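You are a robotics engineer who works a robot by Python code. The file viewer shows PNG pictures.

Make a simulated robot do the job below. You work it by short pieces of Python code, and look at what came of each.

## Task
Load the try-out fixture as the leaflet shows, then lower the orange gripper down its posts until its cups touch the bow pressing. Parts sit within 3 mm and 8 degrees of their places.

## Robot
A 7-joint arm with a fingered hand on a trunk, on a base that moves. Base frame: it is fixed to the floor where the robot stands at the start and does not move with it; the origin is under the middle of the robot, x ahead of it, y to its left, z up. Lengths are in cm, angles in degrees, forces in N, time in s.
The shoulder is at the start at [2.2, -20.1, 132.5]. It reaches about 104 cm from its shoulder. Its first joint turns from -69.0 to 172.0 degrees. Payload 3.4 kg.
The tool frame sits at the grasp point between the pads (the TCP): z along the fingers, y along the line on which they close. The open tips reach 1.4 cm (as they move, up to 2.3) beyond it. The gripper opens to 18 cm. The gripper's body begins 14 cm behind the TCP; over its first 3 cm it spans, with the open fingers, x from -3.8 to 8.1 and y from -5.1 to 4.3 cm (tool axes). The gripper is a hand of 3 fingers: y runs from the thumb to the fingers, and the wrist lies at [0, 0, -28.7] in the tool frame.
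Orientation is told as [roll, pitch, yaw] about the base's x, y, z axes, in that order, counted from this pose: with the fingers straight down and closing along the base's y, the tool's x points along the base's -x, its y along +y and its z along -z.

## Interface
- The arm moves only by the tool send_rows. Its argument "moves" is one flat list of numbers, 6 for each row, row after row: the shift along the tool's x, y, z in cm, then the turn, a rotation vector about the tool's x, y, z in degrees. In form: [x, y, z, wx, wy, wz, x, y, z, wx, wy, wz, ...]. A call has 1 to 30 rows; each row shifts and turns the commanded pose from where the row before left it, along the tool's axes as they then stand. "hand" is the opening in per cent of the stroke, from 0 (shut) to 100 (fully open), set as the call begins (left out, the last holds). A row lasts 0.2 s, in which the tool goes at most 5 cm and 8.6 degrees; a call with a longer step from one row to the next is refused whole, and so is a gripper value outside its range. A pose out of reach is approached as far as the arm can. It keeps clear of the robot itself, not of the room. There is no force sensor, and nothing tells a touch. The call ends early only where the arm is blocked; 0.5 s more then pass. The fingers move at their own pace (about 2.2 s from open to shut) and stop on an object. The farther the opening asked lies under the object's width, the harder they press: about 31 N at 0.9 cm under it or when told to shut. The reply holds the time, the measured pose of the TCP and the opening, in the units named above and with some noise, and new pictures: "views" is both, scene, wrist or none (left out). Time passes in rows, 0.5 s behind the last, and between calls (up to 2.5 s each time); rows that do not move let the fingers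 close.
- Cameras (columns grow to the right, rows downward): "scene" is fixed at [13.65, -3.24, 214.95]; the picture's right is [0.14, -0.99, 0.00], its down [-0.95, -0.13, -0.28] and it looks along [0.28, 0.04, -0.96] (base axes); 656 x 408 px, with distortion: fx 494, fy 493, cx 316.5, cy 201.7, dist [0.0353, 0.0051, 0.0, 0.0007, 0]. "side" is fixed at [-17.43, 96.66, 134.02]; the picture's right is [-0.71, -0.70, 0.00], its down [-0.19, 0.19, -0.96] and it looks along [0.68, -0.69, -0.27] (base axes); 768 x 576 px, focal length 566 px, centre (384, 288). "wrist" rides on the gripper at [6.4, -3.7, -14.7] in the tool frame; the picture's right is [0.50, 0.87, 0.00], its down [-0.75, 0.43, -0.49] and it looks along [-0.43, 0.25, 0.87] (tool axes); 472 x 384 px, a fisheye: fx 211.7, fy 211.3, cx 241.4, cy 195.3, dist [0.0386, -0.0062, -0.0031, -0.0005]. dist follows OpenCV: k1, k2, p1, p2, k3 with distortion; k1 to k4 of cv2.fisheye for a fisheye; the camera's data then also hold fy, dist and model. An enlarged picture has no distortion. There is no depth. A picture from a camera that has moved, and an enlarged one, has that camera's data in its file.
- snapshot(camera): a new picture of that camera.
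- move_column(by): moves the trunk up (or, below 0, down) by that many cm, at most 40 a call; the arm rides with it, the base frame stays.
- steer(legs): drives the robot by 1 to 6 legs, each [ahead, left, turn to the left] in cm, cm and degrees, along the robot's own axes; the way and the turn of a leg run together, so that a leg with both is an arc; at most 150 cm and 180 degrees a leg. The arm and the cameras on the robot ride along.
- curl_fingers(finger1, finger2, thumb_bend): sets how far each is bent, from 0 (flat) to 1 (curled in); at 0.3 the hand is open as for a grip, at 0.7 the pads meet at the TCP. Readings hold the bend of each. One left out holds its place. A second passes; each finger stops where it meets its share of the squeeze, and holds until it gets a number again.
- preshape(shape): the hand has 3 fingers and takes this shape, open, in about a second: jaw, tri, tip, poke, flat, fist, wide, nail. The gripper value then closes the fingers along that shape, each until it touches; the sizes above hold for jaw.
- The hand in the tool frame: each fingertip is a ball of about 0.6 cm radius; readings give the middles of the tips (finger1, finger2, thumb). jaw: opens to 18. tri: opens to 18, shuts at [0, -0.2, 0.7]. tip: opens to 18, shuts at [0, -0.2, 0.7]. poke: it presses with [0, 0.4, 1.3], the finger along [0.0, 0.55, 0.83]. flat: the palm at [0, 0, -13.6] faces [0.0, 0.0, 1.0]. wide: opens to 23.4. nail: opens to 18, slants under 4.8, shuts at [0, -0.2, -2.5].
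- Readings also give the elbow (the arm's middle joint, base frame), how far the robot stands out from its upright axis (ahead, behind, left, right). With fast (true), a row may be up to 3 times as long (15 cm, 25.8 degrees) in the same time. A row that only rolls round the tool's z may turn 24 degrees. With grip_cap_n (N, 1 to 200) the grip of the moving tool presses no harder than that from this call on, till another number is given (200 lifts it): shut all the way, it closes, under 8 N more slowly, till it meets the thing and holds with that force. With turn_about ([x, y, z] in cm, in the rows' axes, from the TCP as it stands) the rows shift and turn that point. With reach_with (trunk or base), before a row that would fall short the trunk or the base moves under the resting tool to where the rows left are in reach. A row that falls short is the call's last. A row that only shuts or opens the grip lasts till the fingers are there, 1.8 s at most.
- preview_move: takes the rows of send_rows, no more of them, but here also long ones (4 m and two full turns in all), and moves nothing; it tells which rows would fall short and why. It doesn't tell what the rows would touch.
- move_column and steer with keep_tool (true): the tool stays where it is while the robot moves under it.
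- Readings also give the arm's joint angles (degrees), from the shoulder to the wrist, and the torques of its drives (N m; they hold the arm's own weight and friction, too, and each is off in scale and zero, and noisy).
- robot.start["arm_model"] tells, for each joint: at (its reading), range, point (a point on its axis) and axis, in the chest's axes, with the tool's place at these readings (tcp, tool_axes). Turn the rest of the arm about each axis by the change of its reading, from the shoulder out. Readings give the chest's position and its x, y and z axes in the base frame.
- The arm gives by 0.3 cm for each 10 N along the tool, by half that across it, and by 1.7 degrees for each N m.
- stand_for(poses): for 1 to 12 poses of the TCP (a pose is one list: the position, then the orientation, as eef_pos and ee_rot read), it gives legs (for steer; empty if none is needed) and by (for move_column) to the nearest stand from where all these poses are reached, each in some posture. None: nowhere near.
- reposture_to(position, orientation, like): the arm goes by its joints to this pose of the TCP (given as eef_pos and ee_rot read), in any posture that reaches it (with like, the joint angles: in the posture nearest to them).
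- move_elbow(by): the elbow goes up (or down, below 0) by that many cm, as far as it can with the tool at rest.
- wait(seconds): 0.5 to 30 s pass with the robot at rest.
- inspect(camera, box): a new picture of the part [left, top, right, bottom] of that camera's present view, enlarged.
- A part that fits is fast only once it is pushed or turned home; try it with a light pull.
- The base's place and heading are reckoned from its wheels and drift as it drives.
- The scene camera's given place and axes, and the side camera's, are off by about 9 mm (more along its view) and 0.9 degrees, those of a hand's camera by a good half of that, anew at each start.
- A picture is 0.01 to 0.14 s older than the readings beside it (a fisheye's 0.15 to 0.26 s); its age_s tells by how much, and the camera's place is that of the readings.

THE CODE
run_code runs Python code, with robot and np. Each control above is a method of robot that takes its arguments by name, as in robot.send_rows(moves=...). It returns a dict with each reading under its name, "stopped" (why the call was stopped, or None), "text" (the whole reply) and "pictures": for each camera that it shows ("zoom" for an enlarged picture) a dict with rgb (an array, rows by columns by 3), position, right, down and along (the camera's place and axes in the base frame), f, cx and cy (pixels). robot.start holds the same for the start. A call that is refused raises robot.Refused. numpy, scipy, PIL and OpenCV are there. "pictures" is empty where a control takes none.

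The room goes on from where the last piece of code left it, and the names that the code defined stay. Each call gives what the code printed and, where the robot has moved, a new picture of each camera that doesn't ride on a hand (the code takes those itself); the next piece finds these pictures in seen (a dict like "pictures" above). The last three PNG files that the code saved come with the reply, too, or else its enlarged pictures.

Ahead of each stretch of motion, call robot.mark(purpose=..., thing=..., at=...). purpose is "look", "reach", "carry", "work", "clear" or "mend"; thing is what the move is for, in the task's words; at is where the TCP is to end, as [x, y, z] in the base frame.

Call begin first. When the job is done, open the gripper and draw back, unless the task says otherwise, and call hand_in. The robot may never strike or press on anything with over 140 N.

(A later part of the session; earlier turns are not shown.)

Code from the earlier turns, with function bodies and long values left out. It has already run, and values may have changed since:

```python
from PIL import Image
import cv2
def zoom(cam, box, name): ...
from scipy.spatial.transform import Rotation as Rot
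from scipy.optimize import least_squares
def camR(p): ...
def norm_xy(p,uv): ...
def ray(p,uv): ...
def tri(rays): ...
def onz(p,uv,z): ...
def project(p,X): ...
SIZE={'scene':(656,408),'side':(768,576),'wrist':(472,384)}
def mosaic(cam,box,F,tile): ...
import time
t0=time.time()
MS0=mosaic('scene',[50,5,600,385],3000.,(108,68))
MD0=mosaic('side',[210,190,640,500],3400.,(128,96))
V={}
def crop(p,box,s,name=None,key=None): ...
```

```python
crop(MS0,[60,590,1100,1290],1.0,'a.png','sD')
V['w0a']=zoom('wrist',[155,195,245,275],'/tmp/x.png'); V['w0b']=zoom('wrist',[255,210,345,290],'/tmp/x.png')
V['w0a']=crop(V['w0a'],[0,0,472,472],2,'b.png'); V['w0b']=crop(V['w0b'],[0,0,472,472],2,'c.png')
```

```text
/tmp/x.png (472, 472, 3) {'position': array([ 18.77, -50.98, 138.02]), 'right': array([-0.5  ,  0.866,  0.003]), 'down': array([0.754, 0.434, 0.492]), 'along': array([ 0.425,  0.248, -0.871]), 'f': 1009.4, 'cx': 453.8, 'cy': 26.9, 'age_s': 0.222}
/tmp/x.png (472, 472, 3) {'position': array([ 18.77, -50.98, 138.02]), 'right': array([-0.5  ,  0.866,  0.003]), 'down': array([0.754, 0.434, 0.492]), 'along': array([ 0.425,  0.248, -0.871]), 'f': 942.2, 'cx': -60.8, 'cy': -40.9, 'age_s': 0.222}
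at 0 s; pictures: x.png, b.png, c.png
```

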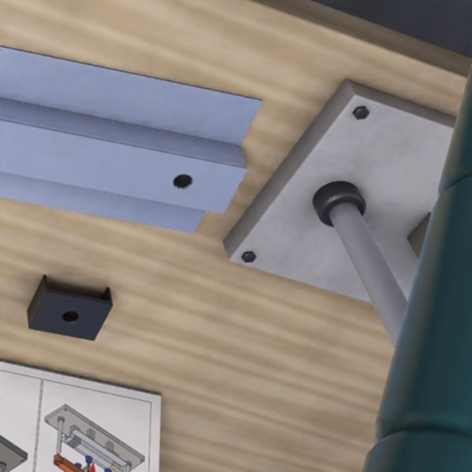

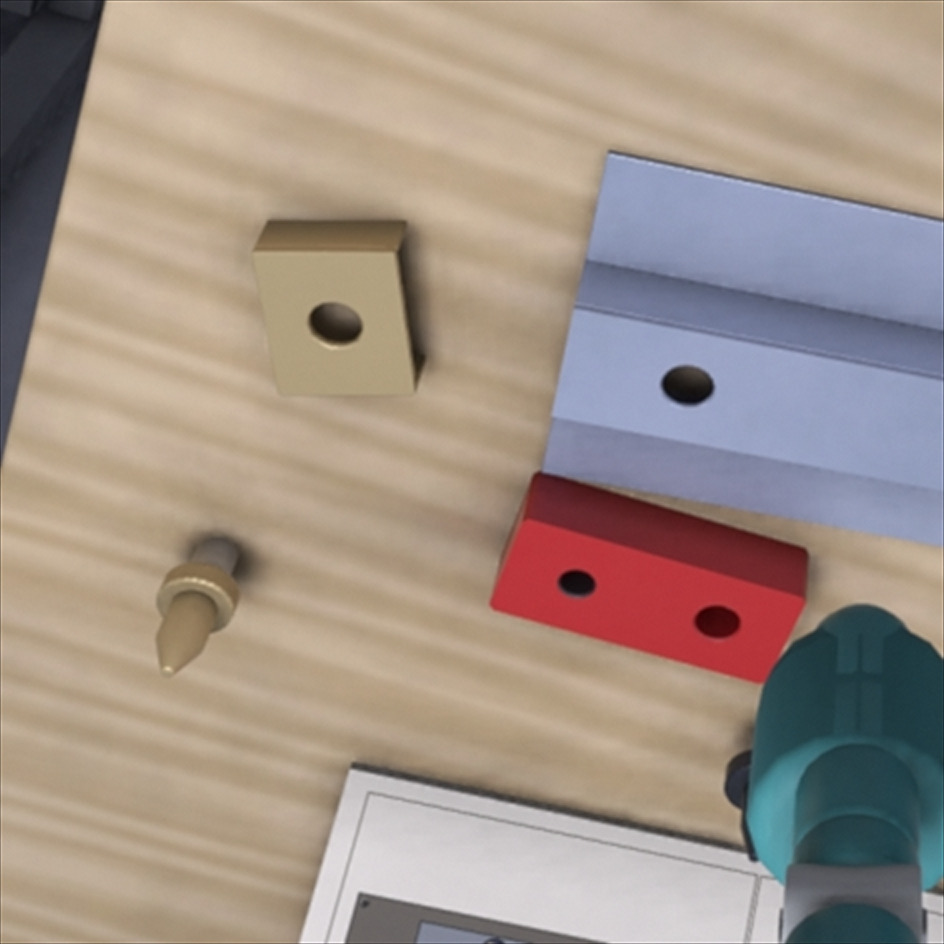

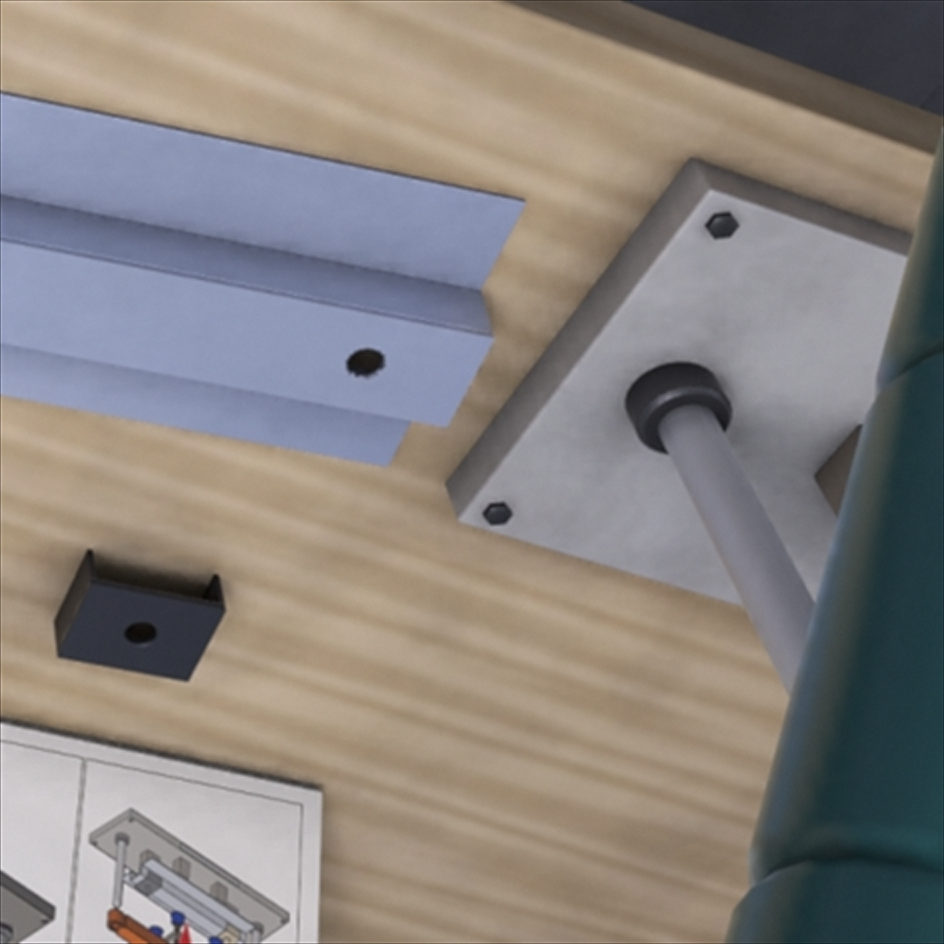

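View /workdir/runs/start0/a.png

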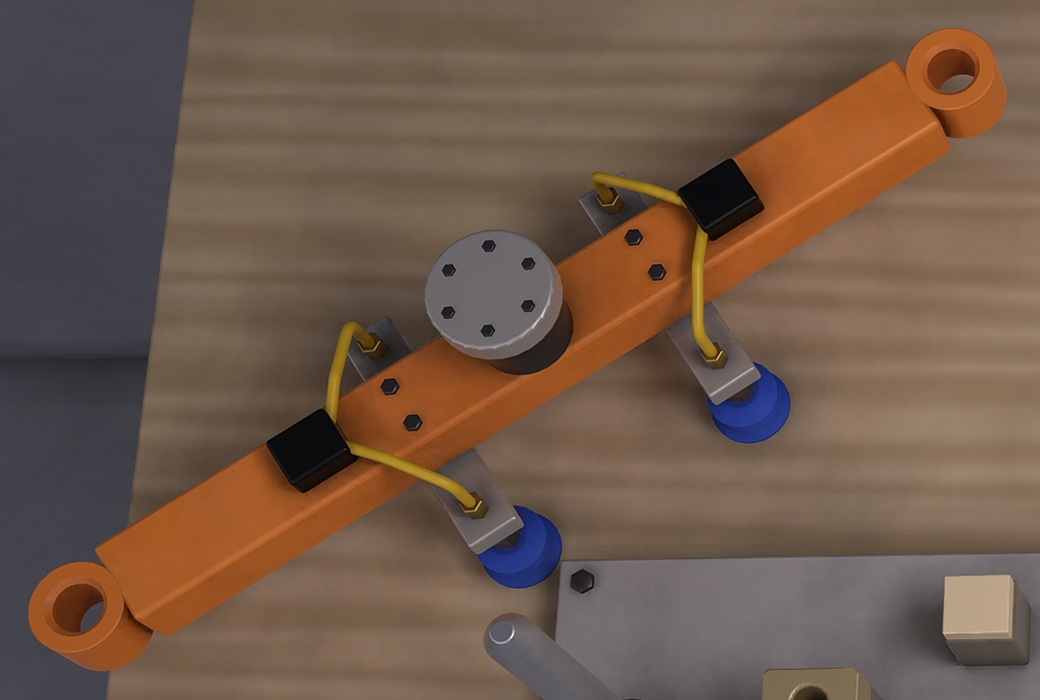

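```python
V['w0a']['cam']='wrist';V['w0b']['cam']='wrist'
V['w0a']['shot']=V['w0b']['shot']='w0'
OBS=[]
def add(key,d,sig=1.2):
    for n,uv in d.items(): OBS.append((key,n,np.array(uv,float),sig))
add('sA',dict(postL=(66.5,194.5),boltFL=(195,113),boltNL=(153,641.5),holeL=(557,307),padFL=(828,151),padNL=(813,490.5)),1.5)
add('sB',dict(postR=(758.5,181),boltFR=(841,100),boltNR=(857,626),holeR=(402,308),padFR=(160,160),padNR=(156.5,498)),1.5)
add('dA',dict(postL=(370,43.5),boltFL=(90,638),boltNL=(559,815),holeL=(570,334),padFL=(560,264),padNL=(832,338),padFR=(761,141)),1.5)
add('dB',dict(postR=(516,30.5),boltNR=(756,593),holeR=(368,470),padNR=(413,622),capB=(160,370),capT=(801,188),bowS=(573,445),bowL=(754,248),pinB=(287,154),
  flNR=(942,296),flNL=(738,578),crNL=(604,495),crNR=(833,229),crFR=(723,217)),1.5)
add('sC',dict(capB=(145.5,155),capT=(939,369.5),bowS=(144,498),bowL=(702,417.5),pinB=(503,50),pinT=(970,73),redL=(587.5,219.5),redS=(698,217),
  flFL=(25,385),flNR=(809,560),flNL=(76,668),crFL=(46,463),crFR=(779,358),crNR=(802,451),crNL=(62,559),
  cT1=(866,333),cT2=(953,297),cT3=(1012,406),cT4=(925,444),cB1=(78,117),cB2=(198,104),cB3=(213,193),cB4=(90,207)),1.2)
add('dB',dict(cB1=(74,384),cB2=(135,339),cB3=(245,356),cB4=(187,402)),2)
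add('w0a',dict(capT=(335.5,324.5),bowL=(687.5,385),redS=(577,583),redL=(717,621),pinT=(168,671),flNR=(609,152),crNR=(575,308),crFR=(552,414),cT3=(254,251),cT4=(399,251),cT1=(416,393),cT2=(279,394)),1.5)
add('w0b',dict(bowS=(365,362),capB=(141,633),boltNR=(722,226),boltFR=(497,514),flNL=(525,201),flFL=(388,465),crNL=(493,338),crFL=(446,427)),1.5)
add('sD',dict(ringA=(77,604),ringB=(950,69),f1=(528,263),f2=(528,305),f3=(488,330),f4=(448,312),f5=(448,270),f6=(489,245),b1=(390,386),b2=(413,422),b3=(657,272)),1.3)
add('dC',dict(ringA=(136,760),ringB=(464,46),f1=(339,135),f2=(393,148),f3=(379,175),f4=(310,189),f5=(256,175),f6=(271,148),b1=(249,415),b2=(327,415),b3=(414,229)),1.8)
LEVEL=[['postL','postR'],['boltFL','boltNL','boltFR','boltNR'],['holeL','holeR'],['padFL','padNL','padFR','padNR'],['bowS','bowL','crNL','crNR','crFL','crFR'],['flNR','flNL','flFL'],
 ['capB','capT','cT1','cT2','cT3','cT4','cB1','cB2','cB3','cB4'],['redL','redS'],['ringA','ringB'],['f1','f2','f3','f4','f5','f6'],['b1','b2','b3']]
CAL={'scene':np.zeros(7),'side':np.zeros(7),'wrist':np.zeros(7)}; SHOT={}; P={}
def corr(p,c,s=None):
    # corrected camera: c = rotvec(deg, camera frame), shift (camera frame), focal scale
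    R=camR(p); pos=np.array(p['position'],float)
    pos=pos+R.T@c[3:6]; R=Rot.from_rotvec(np.radians(c[:3])).as_matrix()@R
    if s is not None:
        pos=pos+s[3:6]; R=R@Rot.from_rotvec(np.radians(s[:3])).as_matrix()
    q=dict(p); q.update(position=pos,right=R[0],down=R[1],along=R[2],f=p['f']*(1+c[6]/100))
    if 'fy' in p: q['fy']=p['fy']*(1+c[6]/100)
    return q
def C(p):
    if isinstance(p,str): p=V[p]
    return corr(p,CAL[p['cam']],SHOT.get(p.get('shot')))
EXTRA=[]
def BA(verbose=True,shot_sig=(0.08,0.05),fsig=0.1):
    names=sorted({o[1] for o in OBS if sum(1 for q in OBS if q[1]==o[1])>=2 or any(o[1] in g for g in LEVEL)})
    obs=[o for o in OBS if o[1] in names]
    shots=sorted({V[o[0]]['shot'] for o in obs if 'shot' in V[o[0]]})
    for n in names:
        if n not in P:
            rs=[ray(C(o[0]),o[2]) for o in obs if o[1]==n]
            if len(rs)>1: P[n]=tri(rs)[0]
    for n in names:
        if n not in P:
            g=[g for g in LEVEL if n in g][0]; o=[o for o in obs if o[1]==n][0]
            P[n]=onz(C(o[0]),o[2],np.mean([P[m][2] for m in g if m in P]))
    cams=['scene','side','wrist']
    x0=np.concatenate([CAL[c] for c in cams]+[SHOT.get(s,np.zeros(6)) for s in shots]+[P[n] for n in names])
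    ns=21+6*len(shots); idx={n:i for i,n in enumerate(names)}
    keys=sorted({o[0] for o in obs})
    grp={k:(np.array([idx[o[1]] for o in obs if o[0]==k]),np.array([norm_xy(V[k],o[2]) for o in obs if o[0]==k]),np.array([o[3] for o in obs if o[0]==k]),camR(V[k]),np.array(V[k]['position'],float)) for k in keys}
    pri=np.array([.55,.55,.55,.5,.5,.9,fsig]*2+[.32,.32,.32,.3,.3,.5,fsig])
    def res(x,parts=False):
        X=x[ns:].reshape(-1,3); out=[]; d={}
        for k in keys:
            ii,nn,sg,R,pos=grp[k]; c=x[7*cams.index(V[k]['cam']):][:7]
            pos=pos+R.T@c[3:6]; R=Rot.from_rotvec(np.radians(c[:3])).as_matrix()@R
            if 'shot' in V[k]:
                s=x[21+6*shots.index(V[k]['shot']):][:6]; pos=pos+s[3:]; R=R@Rot.from_rotvec(np.radians(s[:3])).as_matrix()
            cc=(X[ii]-pos)@R.T; e=(cc[:,:2]/cc[:,2:]*(1+c[6]/100)-nn)*V[k]['f']; d[k]=e
            out.append((e/sg[:,None]).ravel())
        if parts: return d
        out.append(x[:21]/pri)
        out.append((x[21:ns].reshape(-1,6)/np.array([shot_sig[0]]*3+[shot_sig[1]]*3)).ravel())
        for g in LEVEL:
            z=np.array([X[idx[n],2] for n in g if n in idx])
            if len(z)>1: out.append((z-z.mean())/0.02)
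        for fn in EXTRA: out.append(np.atleast_1d(fn(lambda n:X[idx[n]])))
        return np.concatenate(out)
    sol=least_squares(res,x0,method='trf',x_scale='jac'); x=sol.x
    cov=np.linalg.inv(sol.jac.T@sol.jac); sd=np.sqrt(np.diag(cov))
    for i,c in enumerate(cams): CAL[c]=x[7*i:7*i+7].copy()
    for i,s in enumerate(shots): SHOT[s]=x[21+6*i:27+6*i].copy()
    global PSD; PSD={}
    for n in names: P[n]=x[ns+3*idx[n]:][:3].copy(); PSD[n]=sd[ns+3*idx[n]:][:3]
    print('chi2',2*sol.cost,'dof',len(sol.fun)-len(x))
    for i,c in enumerate(cams): print(c,CAL[c],'+-',sd[7*i:7*i+7])
    for s in shots: print(s,SHOT[s])
    d=res(x,True)
    for k in keys:
        for j,i in enumerate(grp[k][0]):
            if np.abs(d[k][j]).max()>2.2*grp[k][2][j]: print('  big',k,names[i],d[k][j])
    if verbose:
        for n in (names if verbose is True else verbose): print(n,P[n],PSD[n])
BA()
```

```text
chi2 29.802751989321006 dof 110
scene [-0.093  0.16   0.11  -0.16  -0.017  0.312  0.005] +- [0.153 0.152 0.182 0.369 0.338 0.521 0.099]
side [ 0.315  0.027 -0.747 -0.252  0.204  0.762  0.021] +- [0.07  0.185 0.103 0.418 0.367 0.665 0.098]
wrist [-0.012 -0.115  0.338 -0.01  -0.06  -0.493 -0.014] +- [0.185 0.199 0.177 0.282 0.269 0.366 0.1  ]
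w0 [ 0.004  0.001 -0.022 -0.003 -0.002  0.003]
b1 [51.888 52.613 94.355] [0.381 0.483 0.403]
b2 [50.426 51.238 94.355] [0.376 0.476 0.403]
b3 [58.547 42.426 94.351] [0.383 0.456 0.403]
boltFL [46.209 45.023 87.622] [0.37  0.448 0.418]
boltFR [53.726 -3.322 87.619] [0.367 0.335 0.418]
boltNL [31.563 42.73  87.627] [0.352 0.419 0.417]
boltNR [39.104 -5.582 87.617] [0.333 0.308 0.417]
bowL [ 57.086 -36.529  87.828] [0.399 0.345 0.42 ]
bowS [ 50.037 -12.515  87.832] [0.357 0.32  0.419]
cB1 [67.766 -7.66  87.186] [0.411 0.358 0.428]
cB2 [ 69.184 -13.024  87.189] [0.42  0.358 0.428]
cB3 [ 64.944 -14.141  87.19 ] [0.405 0.349 0.428]
cB4 [63.475 -8.704 87.19 ] [0.397 0.349 0.428]
cT1 [ 62.264 -43.743  87.19 ] [0.429 0.37  0.428]
cT2 [ 64.516 -47.539  87.191] [0.444 0.384 0.428]
cT3 [ 59.691 -50.289  87.188] [0.428 0.383 0.428]
cT4 [ 57.406 -46.471  87.192] [0.413 0.368 0.428]
capB [ 66.352 -10.901  87.186] [0.408 0.354 0.428]
capT [ 60.987 -47.043  87.197] [0.429 0.375 0.428]
crFL [51.039 -8.058 87.83 ] [0.36  0.326 0.42 ]
crFR [ 60.321 -39.738  87.82 ] [0.416 0.356 0.42 ]
crNL [46.821 -9.283 87.823] [0.348 0.317 0.419]
crNR [ 56.141 -40.946  87.828] [0.402 0.351 0.42 ]
f1 [56.548 46.147 98.877] [0.377 0.465 0.391]
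f2 [54.7   45.701 98.877] [0.373 0.46  0.391]
f3 [53.404 47.102 98.876] [0.372 0.463 0.391]
f4 [53.957 48.933 98.877] [0.375 0.471 0.391]
f5 [55.791 49.377 98.879] [0.379 0.475 0.391]
f6 [57.128 47.965 98.876] [0.381 0.472 0.391]
flFL [55.171 -6.814 85.645] [0.376 0.337 0.427]
flNL [ 42.551 -10.584  85.649] [0.343 0.31  0.425]
flNR [ 51.884 -42.16   85.644] [0.393 0.348 0.426]
holeL [40.735 32.125 93.769] [0.341 0.391 0.4  ]
holeR [44.598  7.321 93.767] [0.334 0.331 0.4  ]
padFL [46.28  26.317 92.325] [0.346 0.382 0.404]
padFR [48.121 14.445 92.322] [0.344 0.353 0.404]
padNL [37.156 24.932 92.326] [0.332 0.364 0.403]
padNR [39.038 13.008 92.327] [0.328 0.336 0.404]
pinB [ 71.914 -25.945  91.107] [0.438 0.363 0.424]
pinT [ 73.696 -46.641  91.008] [0.473 0.395 0.43 ]
postL [ 39.355  41.009 104.981] [0.339 0.415 0.373]
postR [ 45.986  -1.583 104.982] [0.327 0.315 0.373]
redL [ 65.733 -30.936  87.76 ] [0.422 0.355 0.432]
redS [ 66.546 -35.851  87.761] [0.431 0.363 0.432]
ringA [40.557 63.281 94.116] [0.384 0.51  0.404]
ringB [69.93  31.797 94.129] [0.41  0.442 0.405]
at 0 s; pictures: none, as the robot has not moved
```

```python
poses={'pinT':[73.7,-46.6,90,0,0,0],'pinB':[71.9,-25.9,90,0,0,0],'holeL':[40.7,32.1,97,0,0,0],'holeR':[44.6,7.3,97,0,0,0],'bow':[53.5,-24.5,88,0,0,-74],
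'bowset':[42.7,19.7,96,0,0,99],'capT':[61,-47,87.5,0,0,0],'capB':[66.3,-10.9,87.5,0,0,0],'og':[55.2,47.5,97,0,0,43],'ogset':[42.7,19.7,115,0,0,9]}
for k,v in poses.items():
    r=robot.stand_for(poses=[v]); print(k,r['text'])
r=robot.stand_for(poses=list(poses.values())); print(r)
r=robot.stand_for(poses=[poses[k] for k in ('pinT','pinB','holeL','holeR','bow','bowset','capT','capB')]); print(r)
```

```text
pinT legs: [[15.0, -15.0, 0.0]]
by: 0.0
pinB legs: [[15.0, -7.5, 0.0]]
by: 0.0
holeL legs: [[0.0, 7.5, 0.0]]
by: 0.0
holeR legs: []
by: 0.0
bow legs: []
by: 0.0
bowset legs: []
by: 0.0
capT legs: [[7.5, 0.0, 0.0]]
by: 0.0
capB legs: [[7.5, 0.0, 0.0]]
by: 0.0
og legs: [[7.5, 30.0, 0.0]]
by: 0.0
ogset legs: []
by: 0.0
{'stopped': None, 'text': 'legs: [[7.5, 0.0, 0.0], [0.0, 0.0, 60.0]]\nby: -10.0', 'legs': [[7.5, 0.0, 0.0], [0.0, 0.0, 60.0]], 'by': -10.0, 'pictures': {}}
{'stopped': None, 'text': 'legs: [[15.0, 0.0, 0.0], [0.0, 0.0, 15.0]]\nby: 0.0', 'legs': [[15.0, 0.0, 0.0], [0.0, 0.0, 15.0]], 'by': 0.0, 'pictures': {}}
at 0 s; pictures: scene, side
```

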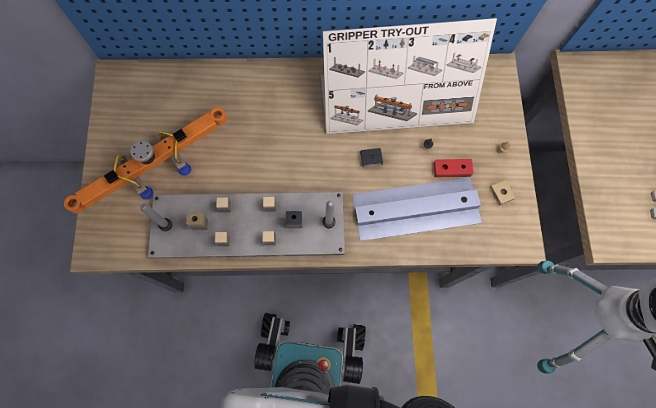

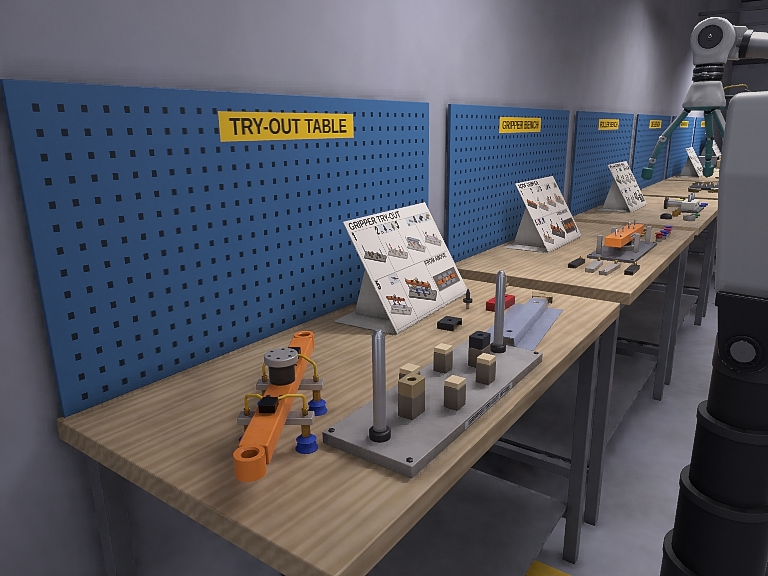

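```python
S=C(MS0)
for n,uv,z in [('wheelL front',(440,622),7),('wheelL out',(424,645),7),('wheelR front',(625,646),7),('wheelR out',(637,670),7),('driveL',(412,705),10),('driveR',(630,740),10),('body FL',(470,679),25),('body FR',(585,695),25),
   ('legL foot',(268,578),0),('legR foot',(787,569),0),('edge L',(43,538),85.5),('edge R',(997,519),85.5),('far L',(96,110),85.5),('far R',(934,98),85.5),('leaf BL',(556,259),85.7),('leaf BR',(854,237),85.7)]:
    print(n,onz(S,(uv[0]*3+1,uv[1]*3+1),z))
D=C(MD0)
print('leaf TL',tri([ray(S,(549*3,53*3)),ray(D,(800,192))]))
print('leaf TR',tri([ray(S,(896*3,29*3)),ray(D,(1290,76))]))
print('leaf BL',tri([ray(S,(556*3,259*3)),ray(D,(561*2,431*2))]))
za=zoom('side',[440,330,768,576],'a.png')
zb=zoom('wrist',[180,30,420,200],'b.png')
zc=zoom('scene',[230,255,450,400],'c.png')
```

```text
wheelL front [24.906 18.684  7.   ]
wheelL out [19.985 21.134  7.   ]
wheelR front [ 25.365 -19.054   7.   ]
wheelR out [ 21.054 -21.96    7.   ]
driveL [ 8.327 21.18  10.   ]
driveR [  7.753 -21.772  10.   ]
body FL [14.651  9.696 25.   ]
body FR [ 14.761 -11.443  25.   ]
legL foot [29.281 57.152  0.   ]
legR foot [ 46.325 -51.959   0.   ]
edge L [24.108 63.125 85.5  ]
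edge R [ 43.534 -59.057  85.5  ]
far L [86.554 72.886 85.5  ]
far R [105.406 -49.372  85.5  ]
leaf BL [72.035  2.524 85.7  ]
leaf BR [ 81.13  -38.694  85.7  ]
leaf TL (array([ 86.597,   5.781, 111.944]), [0.014798179664661099, 0.014798179664662743])
leaf TR (array([ 95.561, -35.115, 111.933]), [0.05588652572714187, 0.05588652572710259])
leaf BL (array([71.975,  2.552, 85.865]), [0.032331242920620534, 0.0323312429206073])
a.png (576, 768, 3) {'position': array([-17.43,  96.66, 134.02]), 'right': array([-0.711, -0.703,  0.   ]), 'down': array([-0.187,  0.189, -0.964]), 'along': array([ 0.678, -0.685, -0.265]), 'f': 1326.3, 'cx': -131.1, 'cy': -98.3, 'age_s': 0.084}
b.png (472, 472, 3) {'position': array([ 18.77, -50.98, 138.02]), 'right': array([-0.5  ,  0.866,  0.003]), 'down': array([0.754, 0.434, 0.492]), 'along': array([ 0.425,  0.248, -0.871]), 'f': 252.6, 'cx': 93.2, 'cy': 407.7, 'age_s': 0.222}
c.png (412, 656, 3) {'position': array([ 13.65,  -3.24, 214.95]), 'right': array([ 0.135, -0.991,  0.   ]), 'down': array([-0.95 , -0.129, -0.284]), 'along': array([ 0.281,  0.038, -0.959]), 'f': 1409.0, 'cx': 261.5, 'cy': -151.9, 'age_s': 0.057}
at 0 s; pictures: a.png, b.png, c.png
```

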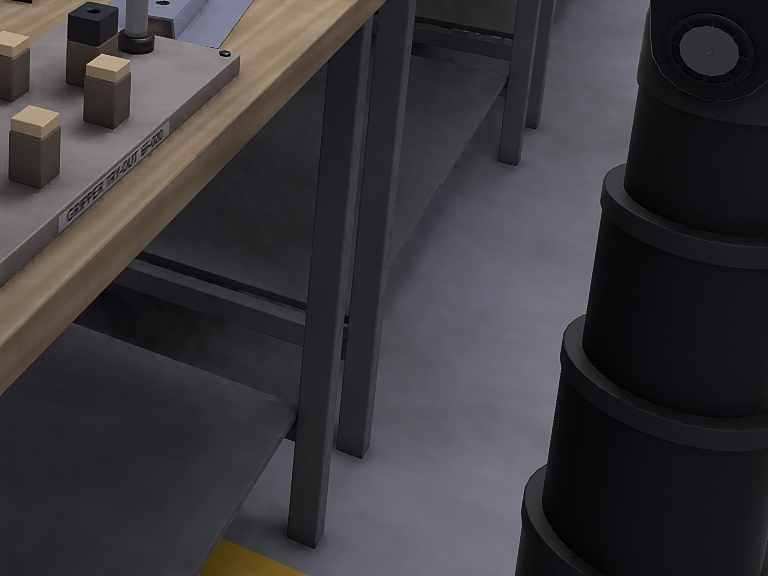

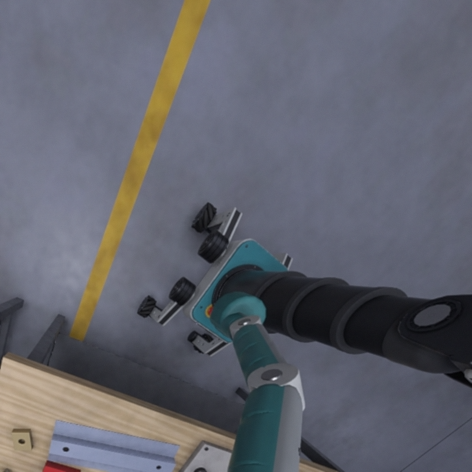

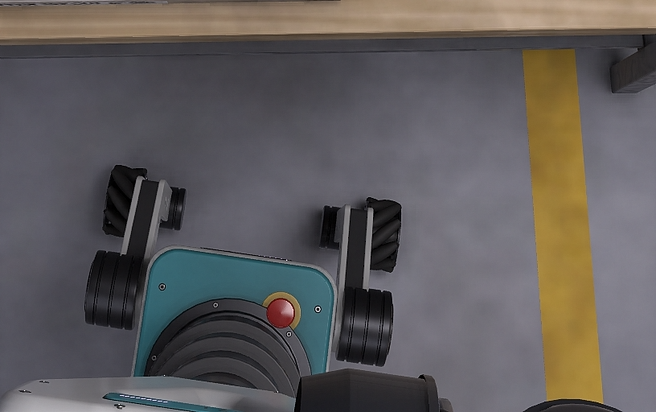

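```python
print('shelf',[onz(S,(uv[0]*3,uv[1]*3),z) for uv in [(300,547),(700,541)] for z in (15,20,25)])
za['cam']='side'
o,d=ray(C(za),(296,404)); print('shelf corner along ray',[o+d*(y-o[1])/d[1] for y in (-50,-52)])
AM=robot.start['arm_model']
q0=np.array(AM['at']); AP=np.array(AM['point']); AX=np.array(AM['axis']); AX/=np.linalg.norm(AX,axis=1)[:,None]
QR=np.array(AM['range']); T0=np.array(AM['tcp']); R0=np.array(AM['tool_axes']).T
def fk(q,full=False):
    R=np.eye(3); t=np.zeros(3); pts=[];axs=[]
    for i in range(7):
        pts.append(R@AP[i]+t); axs.append(R@AX[i])
        Ri=Rot.from_rotvec(AX[i]*np.radians(q[i]-q0[i])).as_matrix()
        t=t+R@(AP[i]-Ri@AP[i]); R=R@Ri
    if full: return R@T0+t,R@R0,np.array(pts),np.array(axs)
    return R@T0+t,R@R0
RD=np.diag([-1.,1,-1])
def Rof(rpy): return Rot.from_euler('xyz',rpy,degrees=True).as_matrix()@RD
def rpy_of(R): return Rot.from_matrix(R@RD.T).as_euler('xyz',degrees=True)
def Rz(a): return Rot.from_euler('z',a,degrees=True).as_matrix()
def ik(p,R,qs,iters=80):
    q=np.array(qs,float); mid=QR.mean(1); half=(QR[:,1]-QR[:,0])/2
    for it in range(iters):
        t,Rt,pts,axs=fk(q,True)
        e=np.r_[p-t,30*Rot.from_matrix(R@Rt.T).as_rotvec()]
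        J=np.vstack([np.cross(axs,t-pts).T,30*axs.T])
        Jp=J.T@np.linalg.inv(J@J.T+1.0*np.eye(6))
        g=-((q-mid)/half)**5*0.05
        dq=Jp@e+(np.eye(7)-np.linalg.pinv(J)@J)@g
        dq*=min(1,0.3/np.abs(dq).max())
        q=np.clip(q+np.degrees(dq),QR[:,0],QR[:,1])
    return q,np.linalg.norm(e)
def to_chest(p,R,stand):
    x,y,h,c=stand; Rb=Rz(h)
    return Rb.T@(np.array(p)-[x,y,0])-np.array([0.66,-0.78,132.49+c]),Rb.T@R
def ev(stand,L):
    q=q0
    for n,p,yaw in L:
        pc,Rc=to_chest(p,Rof([0,0,yaw]),stand)
        q,e=ik(pc,Rc,q); t,Rt,pts,axs=fk(q,True)
        wr=pc-Rc[:,2]*28.7
        print('  %-7s d=%.1f e=%.2f'%(n,np.linalg.norm(wr-AP[1]),e),np.round(q),'elbow',np.round(Rz(stand[2])@(pts[3]+[0.66,-0.78,132.49+stand[3]])+[stand[0],stand[1],0]))
L=[('pinT',[73.7,-46.6,90],20),('holeL',[40.7,32.1,97],60),('pinB',[71.9,-25.9,90],20),('holeR',[44.6,7.3,97],40),('bow',[53.5,-24.5,88],-74),('bowset',[42.7,19.7,96],99),('capT',[61,-47,87.5],30),('capB',[66.3,-10.9,87.5],15),('og',[55.2,47.5,97],43),('oghi',[42.7,19.7,115],9)]
for st in [(7.5,0,60,-10),(5,0,50,-5),(4,0,70,-8),(8,0,9,-8),(6,-3,90,-8)]:
    print(st); ev(st,L)
```

```text
shelf [array([35.127, 48.004, 15.   ]), array([34.591, 46.725, 20.   ]), array([34.055, 45.446, 25.   ]), array([ 47.271, -30.904,  15.   ]), array([ 46.431, -30.207,  20.   ]), array([ 45.591, -29.509,  25.   ])]
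shelf corner along ray [array([ 49.816, -50.   ,  21.388]), array([ 50.726, -52.   ,  19.855])]
(7.5, 0, 60, -10)
  pinT    d=61.5 e=0.00 [  76.  135. -103.   68.  -71.   73.   59.] elbow [ 39. -44. 128.]
  holeL   d=42.6 e=0.00 [ 89.  47. -85. 109. -89.  95. 153.] elbow [ 63.   4. 123.]
  pinB    d=49.3 e=0.00 [ 70. 131. -94.  96. -78.  70.  93.] elbow [ 42. -42. 130.]
  holeR   d=24.0 e=0.00 [ 57.  90. -51. 142. -85.  94. 162.] elbow [ 61. -24. 123.]
  bow     d=32.6 e=0.00 [  12.  144. -106.  136.  -16.    7.  136.] elbow [ 44. -26. 152.]
  bowset  d=32.1 e=0.00 [-35. 132.  25. 129. -71.  57. 106.] elbow [ 59.  -6. 143.]
  capT    d=52.8 e=0.00 [  50.  144. -121.   92.  -43.   43.   36.] elbow [ 36. -41. 141.]
  capB    d=40.8 e=0.00 [  4. 133. -69. 116. -45.  27. 102.] elbow [ 52. -23. 147.]
  og      d=62.5 e=4.64 [-66. 147.  48.  67. -58.  73. 133.] elbow [ 58.  10. 134.]
  oghi    d=38.4 e=0.00 [ -2. 147.  11. 122. -36.  67. 169.] elbow [ 46. -14. 155.]
(5, 0, 50, -5)
  pinT    d=63.4 e=0.00 [  69.  116. -105.   63.  -64.   65.   60.] elbow [ 41. -44. 132.]
  holeL   d=46.9 e=0.00 [ 85.  36. -86. 101. -94.  92. 145.] elbow [ 59.   1. 125.]
  pinB    d=52.8 e=0.00 [ 63. 112. -90.  89. -78.  65.  94.] elbow [ 44. -42. 133.]
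  holeR   d=29.1 e=0.00 [ 69.  77. -70. 133. -94.  92. 156.] elbow [ 57. -26. 125.]
  bow     d=36.0 e=17.52 [ 58. 128. -98. 121. -89.  52. 172.] elbow [ 35. -46. 139.]
  bowset  d=37.1 e=0.00 [ 81.  55. -84. 120. -95.  91. 105.] elbow [ 61. -11. 124.]
  capT    d=54.3 e=0.00 [  69.  132. -111.   86.  -70.   56.   55.] elbow [ 31. -48. 135.]
  capB    d=45.7 e=0.00 [ 47. 102. -74. 103. -87.  63. 127.] elbow [ 49. -38. 132.]
  og      d=67.2 e=0.00 [ 85.  18. -83.  50. -97.  91. 128.] elbow [ 53.  12. 125.]
  oghi    d=40.3 e=2.02 [ 155.   39. -147.  117.  -50.   69.  172.] elbow [ 50. -14. 155.]
(4, 0, 70, -8)
  pinT    d=65.6 e=0.00 [  85.  140. -107.   56.  -75.   76.   53.] elbow [ 40. -40. 126.]
  holeL   d=40.3 e=0.00 [ 83.  63. -80. 114. -91.  94. 150.] elbow [ 62.   3. 123.]
  pinB    d=53.1 e=0.00 [  70.  138. -104.   89.  -72.   64.   85.] elbow [ 41. -38. 133.]
  holeR   d=23.9 e=0.00 [ 41. 118. -52. 142. -82.  69. 150.] elbow [ 54. -25. 138.]
  bow     d=36.8 e=0.00 [  22.  143. -122.  129.  -12.    9.  131.] elbow [ 43. -25. 151.]
  bowset  d=30.7 e=0.00 [-17. 125.  -1. 131. -74.  54. 102.] elbow [ 57.  -6. 145.]
  capT    d=57.2 e=0.00 [  55.  146. -134.   84.  -33.   42.   28.] elbow [ 36. -37. 141.]
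  capB    d=43.9 e=0.00 [  9. 132. -88. 113. -29.  22.  83.] elbow [ 51. -18. 148.]
  og      d=60.7 e=0.00 [-56. 144.  24.  73. -45.  62. 126.] elbow [ 53.  15. 140.]
  oghi    d=36.1 e=0.00 [  9. 143.  -8. 125. -41.  67. 167.] elbow [ 45. -14. 156.]
(8, 0, 9, -8)
  pinT    d=66.1 e=0.00 [  66.   62.  -58.   54. -105.   92.   68.] elbow [ 38. -49. 118.]
  holeL   d=58.2 e=0.00 [ 94. -12. -93.  76. -85.  87. 127.] elbow [ 48.  -3. 127.]
  pinB    d=58.9 e=0.00 [ 87.  56. -95.  75. -89.  82.  98.] elbow [ 42. -45. 123.]
  holeR   d=40.9 e=0.00 [ 100.   26. -100.  113.  -83.   81.  145.] elbow [ 51. -27. 131.]
  bow     d=40.9 e=20.99 [ 77.  74. -88. 113. -97.  82. 172.] elbow [ 33. -53. 122.]
  bowset  d=48.7 e=0.00 [ 97.   6. -97.  98. -84.  82.  90.] elbow [ 52. -15. 129.]
  capT    d=55.4 e=0.00 [ 82.  83. -94.  83. -89.  78.  69.] elbow [ 27. -56. 124.]
  capB    d=54.0 e=0.00 [ 84.  46. -94.  86. -93.  82. 125.] elbow [ 46. -40. 122.]
  og      d=78.7 e=28.60 [ 91. -23. -88.  11. -90.  91. 106.] elbow [ 45.   4. 125.]
  oghi    d=52.3 e=0.00 [ 133.    6. -111.   93.  -47.   76.  164.] elbow [ 43. -16. 150.]
(6, -3, 90, -8)
  pinT    d=66.6 e=5.56 [  65.  147. -147.   60.  -22.   56.   32.] elbow [ 48. -30. 136.]
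  holeL   d=35.7 e=0.00 [-14. 136. -14. 124. -58.  43. 140.] elbow [ 53.   9. 150.]
  pinB    d=52.8 e=0.00 [  41.  146. -136.   97.  -17.   34.   47.] elbow [ 49. -23. 146.]
  holeR   d=20.1 e=4.71 [ 41. 147. -74. 144. -78.  49. 143.] elbow [ 49. -20. 148.]
  bow     d=37.4 e=6.87 [  33.  147. -147.  134.   14.    6.   98.] elbow [ 48. -20. 149.]
  bowset  d=26.1 e=0.00 [ 12. 132. -40. 139. -74.  46. 104.] elbow [ 56.  -3. 149.]
  capT    d=58.8 e=22.56 [  51.  147. -147.   93.   -3.   34.    1.] elbow [ 48. -27. 142.]
  capB    d=42.4 e=0.00 [  18.  139. -121.  124.   15.   12.   37.] elbow [ 53. -10. 150.]
  og      d=56.1 e=0.00 [-34. 136. -11.  86. -35.  52. 124.] elbow [ 53.  18. 146.]
  oghi    d=32.3 e=0.50 [ 31. 147. -32. 132. -44.  71. 172.] elbow [ 48. -14. 153.]
at 0 s; pictures: none, as the robot has not moved
```

```python
def rows_of(path):
    out=[]
    for (p,R),(p2,R2) in zip(path[:-1],path[1:]):
        out+=list(R.T@(p2-p))+list(np.degrees(Rot.from_matrix(R.T@R2).as_rotvec()))
    return [float(x) for x in out]
def pose_of(r): return np.array(r['eef_pos'],float),Rof(r['ee_rot'])
L=[('hov',[73.7,-46.6,97],40),('pinT',[73.7,-46.6,90],40),('up',[60,-20,112],80),('up2',[41,30,110],160),('holeL',[40.7,32.1,96],160),('up3',[41,30,110],160),('pinB',[71.9,-25.9,90],100),('holeR',[44.6,7.3,96],160),
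('bow',[53.5,-24.5,88],106),('bowup',[53,-10,112],190),('bowup2',[42.7,19.7,112],279),('bowset',[42.7,19.7,95],279),('mid',[50,0,110],200),('capT',[61,-47,87.5],120),('capTs',[40.7,32.1,95],279),('capB',[66.3,-10.9,87.5],195),('capBs',[44.6,7.3,95],279),('og',[55.2,47.5,98],223),('oghi',[55.2,47.5,120],223),('oghi2',[42.7,19.7,120],279),('ogset',[42.7,19.7,105],279)]
for st in [(4,3,45,0),(5,3,35,0)]:
    print(st); ev(st,L)
    path=[pose_of(robot.start)]
    for n,p,yaw in L:
        Rb=Rz(st[2]); path.append((Rb.T@(np.array(p)-[st[0],st[1],0])+[-0.27,0,0],Rb.T@Rof([0,0,yaw])))
    for a,b in [(0,9),(0,14)]:
        try: print(robot.preview_move(moves=rows_of(path[:b]))['text'])
        except Exception as e: print('ref',e)
    try: print(robot.preview_move(moves=rows_of([path[0],path[3],path[4]]+path[15:]))['text'])
    except Exception as e: print('ref',e)
```

```text
(4, 3, 45, 0)
  hov     d=65.7 e=0.00 [ 63. 109. -97.  56. -63.  69.  36.] elbow [ 40. -42. 137.]
  pinT    d=66.8 e=0.00 [  53.  104. -105.   54.  -47.   57.   30.] elbow [ 43. -40. 136.]
  up      d=42.1 e=0.00 [ 46. 127. -59. 111. -69.  76.  43.] elbow [ 33. -42. 148.]
  up2     d=45.0 e=0.00 [ 96.  38. -89. 105. -84.  93.  42.] elbow [ 58.  -1. 136.]
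  holeL   d=47.0 e=0.00 [ 87.  34. -98. 101. -94.  81.  42.] elbow [ 57.   1. 131.]
  up3     d=45.0 e=0.00 [104.  38. -98. 105. -79.  87.  41.] elbow [ 57.  -2. 140.]
  pinB    d=56.2 e=0.00 [  75.  103. -102.   81.  -81.   64.   10.] elbow [ 43. -40. 134.]
  holeR   d=30.7 e=0.00 [  73.   76.  -86.  131. -101.   83.   30.] elbow [ 54. -27. 130.]
  bow     d=40.1 e=0.00 [ 48. 118. -96. 114. -89.  43.  24.] elbow [ 37. -43. 143.]
  bowup   d=33.9 e=0.00 [ 45. 120. -48. 126. -72.  79. -43.] elbow [ 37. -41. 146.]
  bowup2  d=37.7 e=0.00 [ 96.  53. -85. 119. -82.  97. -78.] elbow [ 58. -12. 136.]
  bowset  d=37.9 e=0.00 [ 83.  53. -95. 118. -99.  82. -78.] elbow [ 58. -12. 129.]
  mid     d=32.0 e=0.00 [ 87.  92. -77. 129. -83.  98. -28.] elbow [ 49. -35. 134.]
  capT    d=58.0 e=0.00 [  83.  124. -117.   77.  -77.   59.  -37.] elbow [ 30. -47. 134.]
  capTs   d=47.2 e=0.00 [ 84.  34. -96. 101. -96.  82. -77.] elbow [ 57.   1. 129.]
  capB    d=49.1 e=0.00 [ 62.  94. -90.  97. -91.  62. -57.] elbow [ 48. -36. 133.]
  capBs   d=31.0 e=0.00 [  68.   76.  -82.  130. -102.   83.  -89.] elbow [ 54. -27. 129.]
  og      d=67.1 e=0.00 [ 85.  16. -89.  50. -93.  86. -54.] elbow [ 52.  12. 129.]
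  oghi    d=68.8 e=0.00 [106.  13. -97.  44. -76.  98. -57.] elbow [ 50.  13. 143.]
  oghi2   d=40.2 e=0.00 [116.  52. -97. 115. -69.  96. -81.] elbow [ 57. -13. 144.]
  ogset   d=36.9 e=0.00 [  99.   54. -100.  120.  -86.   85.  -78.] elbow [ 58. -12. 136.]
every row is in reach
fingertips at the last pose, as now bent (base frame): [[30.6, -35.1, 95.4], [23.5, -20.1, 95.3], [40.1, -21.5, 95.3]]
ref row 13 goes too far
every row is in reach
fingertips at the last pose, as now bent (base frame): [[47.6, -11.5, 104.3], [37.8, -25.0, 104.4], [31.0, -9.8, 104.3]]
(5, 3, 35, 0)
  hov     d=65.4 e=0.00 [ 52.  99. -77.  56. -71.  73.  40.] elbow [ 39. -44. 135.]
  pinT    d=66.5 e=0.00 [ 42.  95. -80.  53. -63.  64.  38.] elbow [ 41. -43. 133.]
  up      d=42.9 e=0.00 [ 35. 113. -40. 109. -73.  81.  49.] elbow [ 35. -45. 145.]
  up2     d=47.9 e=0.00 [ 98.  25. -91.  99. -83.  91.  39.] elbow [ 56.  -2. 138.]
  holeL   d=49.9 e=0.00 [  89.   21. -100.   95.  -92.   80.   39.] elbow [ 55.   0. 131.]
  up3     d=47.9 e=0.00 [104.  25. -99.  99. -78.  85.  38.] elbow [ 55.  -3. 141.]
  pinB    d=56.8 e=0.00 [ 74.  91. -97.  80. -85.  68.  13.] elbow [ 43. -42. 132.]
  holeR   d=33.3 e=0.00 [  80.   62.  -92.  126. -100.   84.   30.] elbow [ 54. -27. 129.]
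  bow     d=40.3 e=0.00 [ 55. 107. -91. 114. -95.  55.  27.] elbow [ 35. -47. 137.]
  bowup   d=35.3 e=0.00 [ 61.  94. -49. 123. -81.  99. -35.] elbow [ 41. -43. 135.]
  bowup2  d=40.6 e=0.00 [100.  41. -90. 113. -80.  93. -81.] elbow [ 57. -13. 138.]
  bowset  d=40.8 e=0.00 [ 86.  40. -99. 113. -97.  80. -80.] elbow [ 57. -12. 130.]
  mid     d=34.1 e=0.00 [ 99.  77. -90. 125. -83.  96. -27.] elbow [ 49. -35. 135.]
  capT    d=57.4 e=0.00 [  78.  112. -112.   79.  -77.   58.  -33.] elbow [ 30. -49. 134.]
  capTs   d=50.1 e=0.00 [ 86.  22. -97.  95. -95.  81. -80.] elbow [ 55.   0. 129.]
  capB    d=50.4 e=0.00 [ 68.  81. -90.  94. -95.  68. -56.] elbow [ 47. -38. 130.]
  capBs   d=33.5 e=0.00 [  78.   62.  -91.  126. -102.   84.  -89.] elbow [ 54. -27. 128.]
  og      d=70.1 e=0.00 [ 86.   0. -91.  38. -91.  85. -60.] elbow [ 48.  13. 130.]
  oghi    d=71.6 e=0.00 [105.  -3. -95.  30. -77. 100. -64.] elbow [ 46.  14. 142.]
  oghi2   d=42.9 e=0.00 [115.  40. -96. 110. -68.  93. -85.] elbow [ 55. -14. 146.]
  ogset   d=39.8 e=0.00 [ 100.   41. -101.  115.  -84.   83.  -81.] elbow [ 57. -13. 138.]
every row is in reach
fingertips at the last pose, as now bent (base frame): [[35.4, -28.7, 95.4], [25.9, -15.1, 95.3], [42.4, -13.6, 95.3]]
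ref row 13 goes too far
every row is in reach
fingertips at the last pose, as now bent (base frame): [[48.0, -2.5, 104.3], [40.8, -17.4, 104.4], [31.5, -3.6, 104.3]]
at 0 s; pictures: scene, side
```

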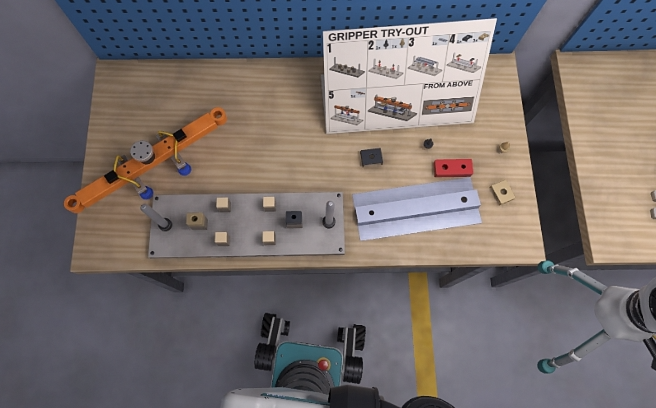

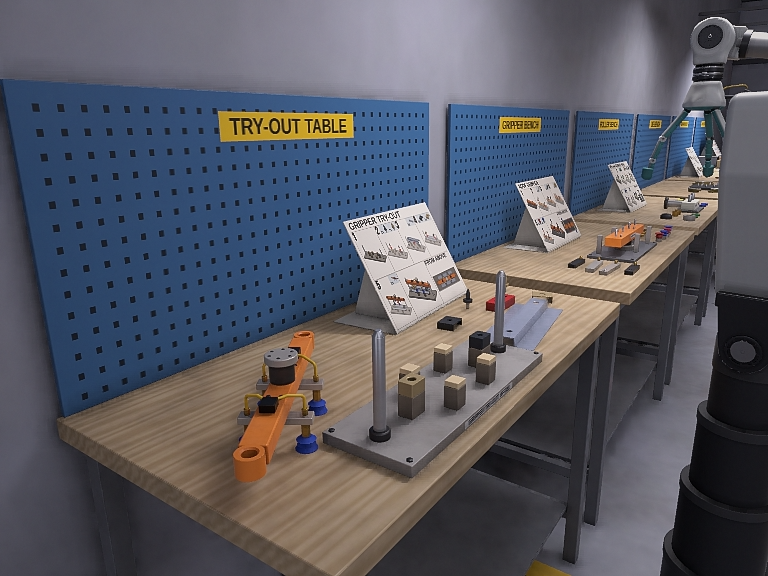

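```python
robot.mark(purpose='reach',thing='tan locating pin',at=[73.7,-46.6,90])
r=robot.steer(legs=[[5.4,1.6,45]])
print(r['text']); LAST=r
```

```text
time: 2.6
eef_pos: [55.07, -13.16, 123.25]
ee_rot: [0.0, 0.1, 44.3]
width: 18.01
shape: jaw
bend: [0.3, 0.3, 0.3]
fingertips: [[8.3, 4.79, 0.7], [-8.3, 4.76, 0.73], [-0.04, -9.52, 0.86]]
joint angles: [51.2, 118.4, -34.5, 115.3, -65.6, 99.5, 97.7]
joint torques: [1.29, 12.68, 8.61, -2.04, 1.0, -0.2, 0.15]
elbow: [35.9, -42.09, 144.95]
trunk travel left (down, up): [-43.1, 11.1]
robot x, y, heading: [4.44, 3.6, 44.2]
stands out: [34.3, 27.8, 26.8, 63.2]
chest position: [4.98, 2.97, 132.58]
chest axes: [[0.717, 0.697, -0.0081], [-0.697, 0.7171, 0.006], [0.01, 0.0014, 0.9999]]
at 3 s; pictures: scene, side
```

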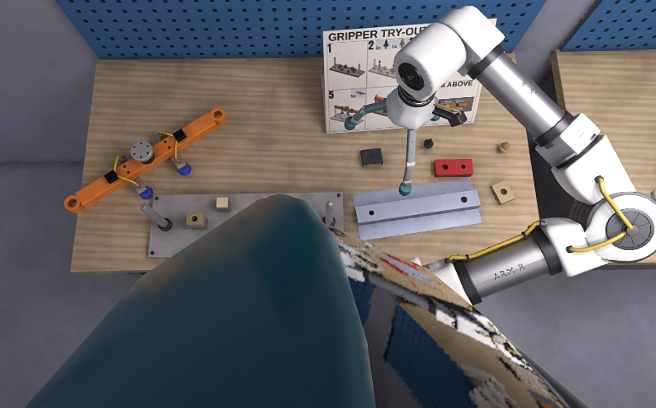

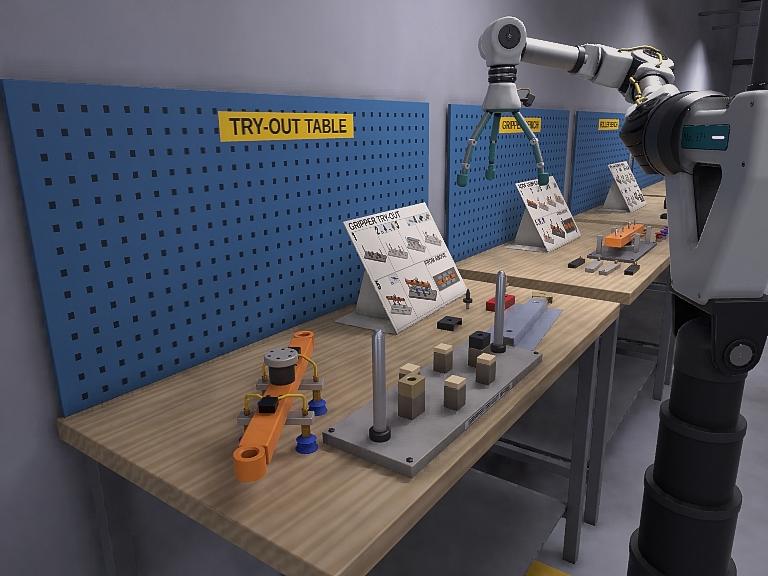

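```python
EP=np.zeros(3)
def epoch(R,pos,E):
    Q=Rz(E[2]); c=np.array([50.,0,0]); return R@Q.T, Q@(pos-c)+c+[E[0],E[1],0]
def is0(p): return p['cam']!='wrist' or p.get('shot')=='w0'
def C(p):
    if isinstance(p,str): p=V[p]
    q=corr(p,CAL[p['cam']],SHOT.get(p.get('shot')))
    if is0(p):
        R,pos=epoch(camR(q),q['position'],EP); q.update(position=pos,right=R[0],down=R[1],along=R[2])
    return q
W={}
def wshot(name,save='a.png'):
    p=robot.snapshot(camera='wrist')['pictures']['wrist']; p['cam']='wrist'; p['shot']=name; W[name]=p; W[name]['read']=LAST
    if save: Image.fromarray(p['rgb']).resize((944,768),Image.LANCZOS).save(save)
    return p
def zoom_at(base,X,size=None):
    cam=base['cam']; w,h=SIZE[cam]
    bw,bh={'wrist':(76,76),'scene':(108,68),'side':(128,96)}[cam]
    if size: bw,bh=size
    u,v=project(C(base),X)[0]
    l=int(np.clip(u-bw/2,0,w-bw)); t=int(np.clip(v-bh/2,0,h-bh))
    p=robot.inspect(camera=cam,box=[l,t,l+bw,t+bh])['pictures']['zoom']; p['cam']=cam
    if 'shot' in base: p['shot']=base['shot']
    return p
def ortho(p,X,half=1.6,n=320,yaw=0):
    g=(np.arange(n)-(n-1)/2)*2*half/n
    a,b=np.meshgrid(g,g); Q=Rz(yaw)
    XX=np.array(X)+np.stack([-b.ravel(),-a.ravel(),0*a.ravel()],1)@Q.T
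    uv=project(C(p),XX).reshape(n,n,2).astype(np.float32)-0.5
    return cv2.remap(p['rgb'],uv[...,0],uv[...,1],cv2.INTER_CUBIC)
def sample(img,uv):
    uv=np.asarray(uv,np.float32)-0.5
    return cv2.remap(img,uv[...,0].copy(),uv[...,1].copy(),cv2.INTER_LINEAR,borderMode=cv2.BORDER_REPLICATE)
def fit_circle(p,X,r,search=0.8,band=0.12):
    # rim of a level circle near X; returns centre, radius, rms
    q=C(p); img=cv2.GaussianBlur(p['rgb'].astype(np.float32),(0,0),0.8); X=np.array(X,float)
    th=np.linspace(0,2*np.pi,72,endpoint=False); dirs=np.stack([np.cos(th),np.sin(th),0*th],1)
    def prof(c,rs):
        XX=c+dirs[:,None,:]*rs[None,:,None]; return sample(img,project(q,XX.reshape(-1,3)).reshape(len(th),len(rs),2))
    best=(-1,None)
    if search>0:
        for dx in np.arange(-search,search+1e-6,0.06):
            for dy in np.arange(-search,search+1e-6,0.06):
                c=X+[dx,dy,0]; I=prof(c,np.array([r-0.07,r+0.07])); s=np.sqrt(np.linalg.norm(I[:,1]-I[:,0],axis=1)).mean()
                if s>best[0]: best=(s,c)
        c=best[1]
    else: c=X
    for it in range(3):
        rs=np.linspace(r-band,r+band,41); I=prof(c,rs); g=np.linalg.norm(np.gradient(I,axis=1),axis=2)
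        g=cv2.GaussianBlur(g,(5,1),1); k=g.argmax(1); wgt=np.minimum(g.max(1)/np.median(g.max(1)),1)
        E=(c+dirs*rs[k][:,None])[:,:2]
        s=least_squares(lambda x:wgt*(np.linalg.norm(E-x[:2],axis=1)-x[2]),[c[0],c[1],r],loss='cauchy',f_scale=0.015)
        c=np.array([s.x[0],s.x[1],X[2]]); r=s.x[2]; band*=0.75
    return c,r,float(np.median(np.abs(s.fun)))
def tile(ims,cols,name):
    h=max(i.shape[0] for i in ims); w=max(i.shape[1] for i in ims); rows=(len(ims)+cols-1)//cols
    o=np.zeros((rows*h,cols*w,3),np.uint8)
    for k,i in enumerate(ims): o[k//cols*h:k//cols*h+i.shape[0],k%cols*w:k%cols*w+i.shape[1]]=i
    Image.fromarray(o).save(name)
RAD=dict(bowS=.7,bowL=.9,capB=.68,capT=.88,redL=.8,redS=.62,holeL=.83,holeR=.68,postL=.5,postR=.5,boltFL=.48,boltFR=.48,boltNL=.48,boltNR=.48,ringA=1.35,ringB=1.35)
def auto(base,names,out='b.png',search=0.8,cols=4):
    res={};ims=[]
    for n in names:
        p=zoom_at(base,P[n]) if 'dist' in base or base.get('live') else base
        c,r,e=fit_circle(p,P[n],RAD[n],search)
        half=max(1.5,RAD[n]*1.6); im=ortho(p,c,half,256).copy(); s=256/2/half
        for a in np.linspace(0,2*np.pi,24,endpoint=False): cv2.circle(im,(int(round(127.5+s*r*np.cos(a))),int(round(127.5+s*r*np.sin(a)))),1,(0,255,0),-1)
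        cv2.putText(im,n,(4,16),0,0.55,(255,255,0),1); ims.append(im)
        key=base.get('shot',base['cam'])+'_'+n+('' if 'shot' in base else str(len(V))); V[key]=p; res[n]=(key,project(C(p),c)[0],c,r)
        print(n,'d',(c-P[n])[:2],'r %.3f e %.3f'%(r,e))
    tile(ims,cols,out); return res
def accept(res,names=None,sig=0.8):
    for n in names or res: OBS.append((res[n][0],n,res[n][1],sig))
w1=wshot('w1')
im=np.array(Image.open('a.png'))
for n in P:
    if n in RAD or n.startswith('pin'):
        u,v=project(C(w1),P[n])[0]*2; cv2.circle(im,(int(u),int(v)),2,(255,0,255),-1); cv2.putText(im,n,(int(u)+4,int(v)),0,0.4,(255,0,255),1)
Image.fromarray(im).save('a.png')
```

```text
at 3 s; pictures: a.png
```

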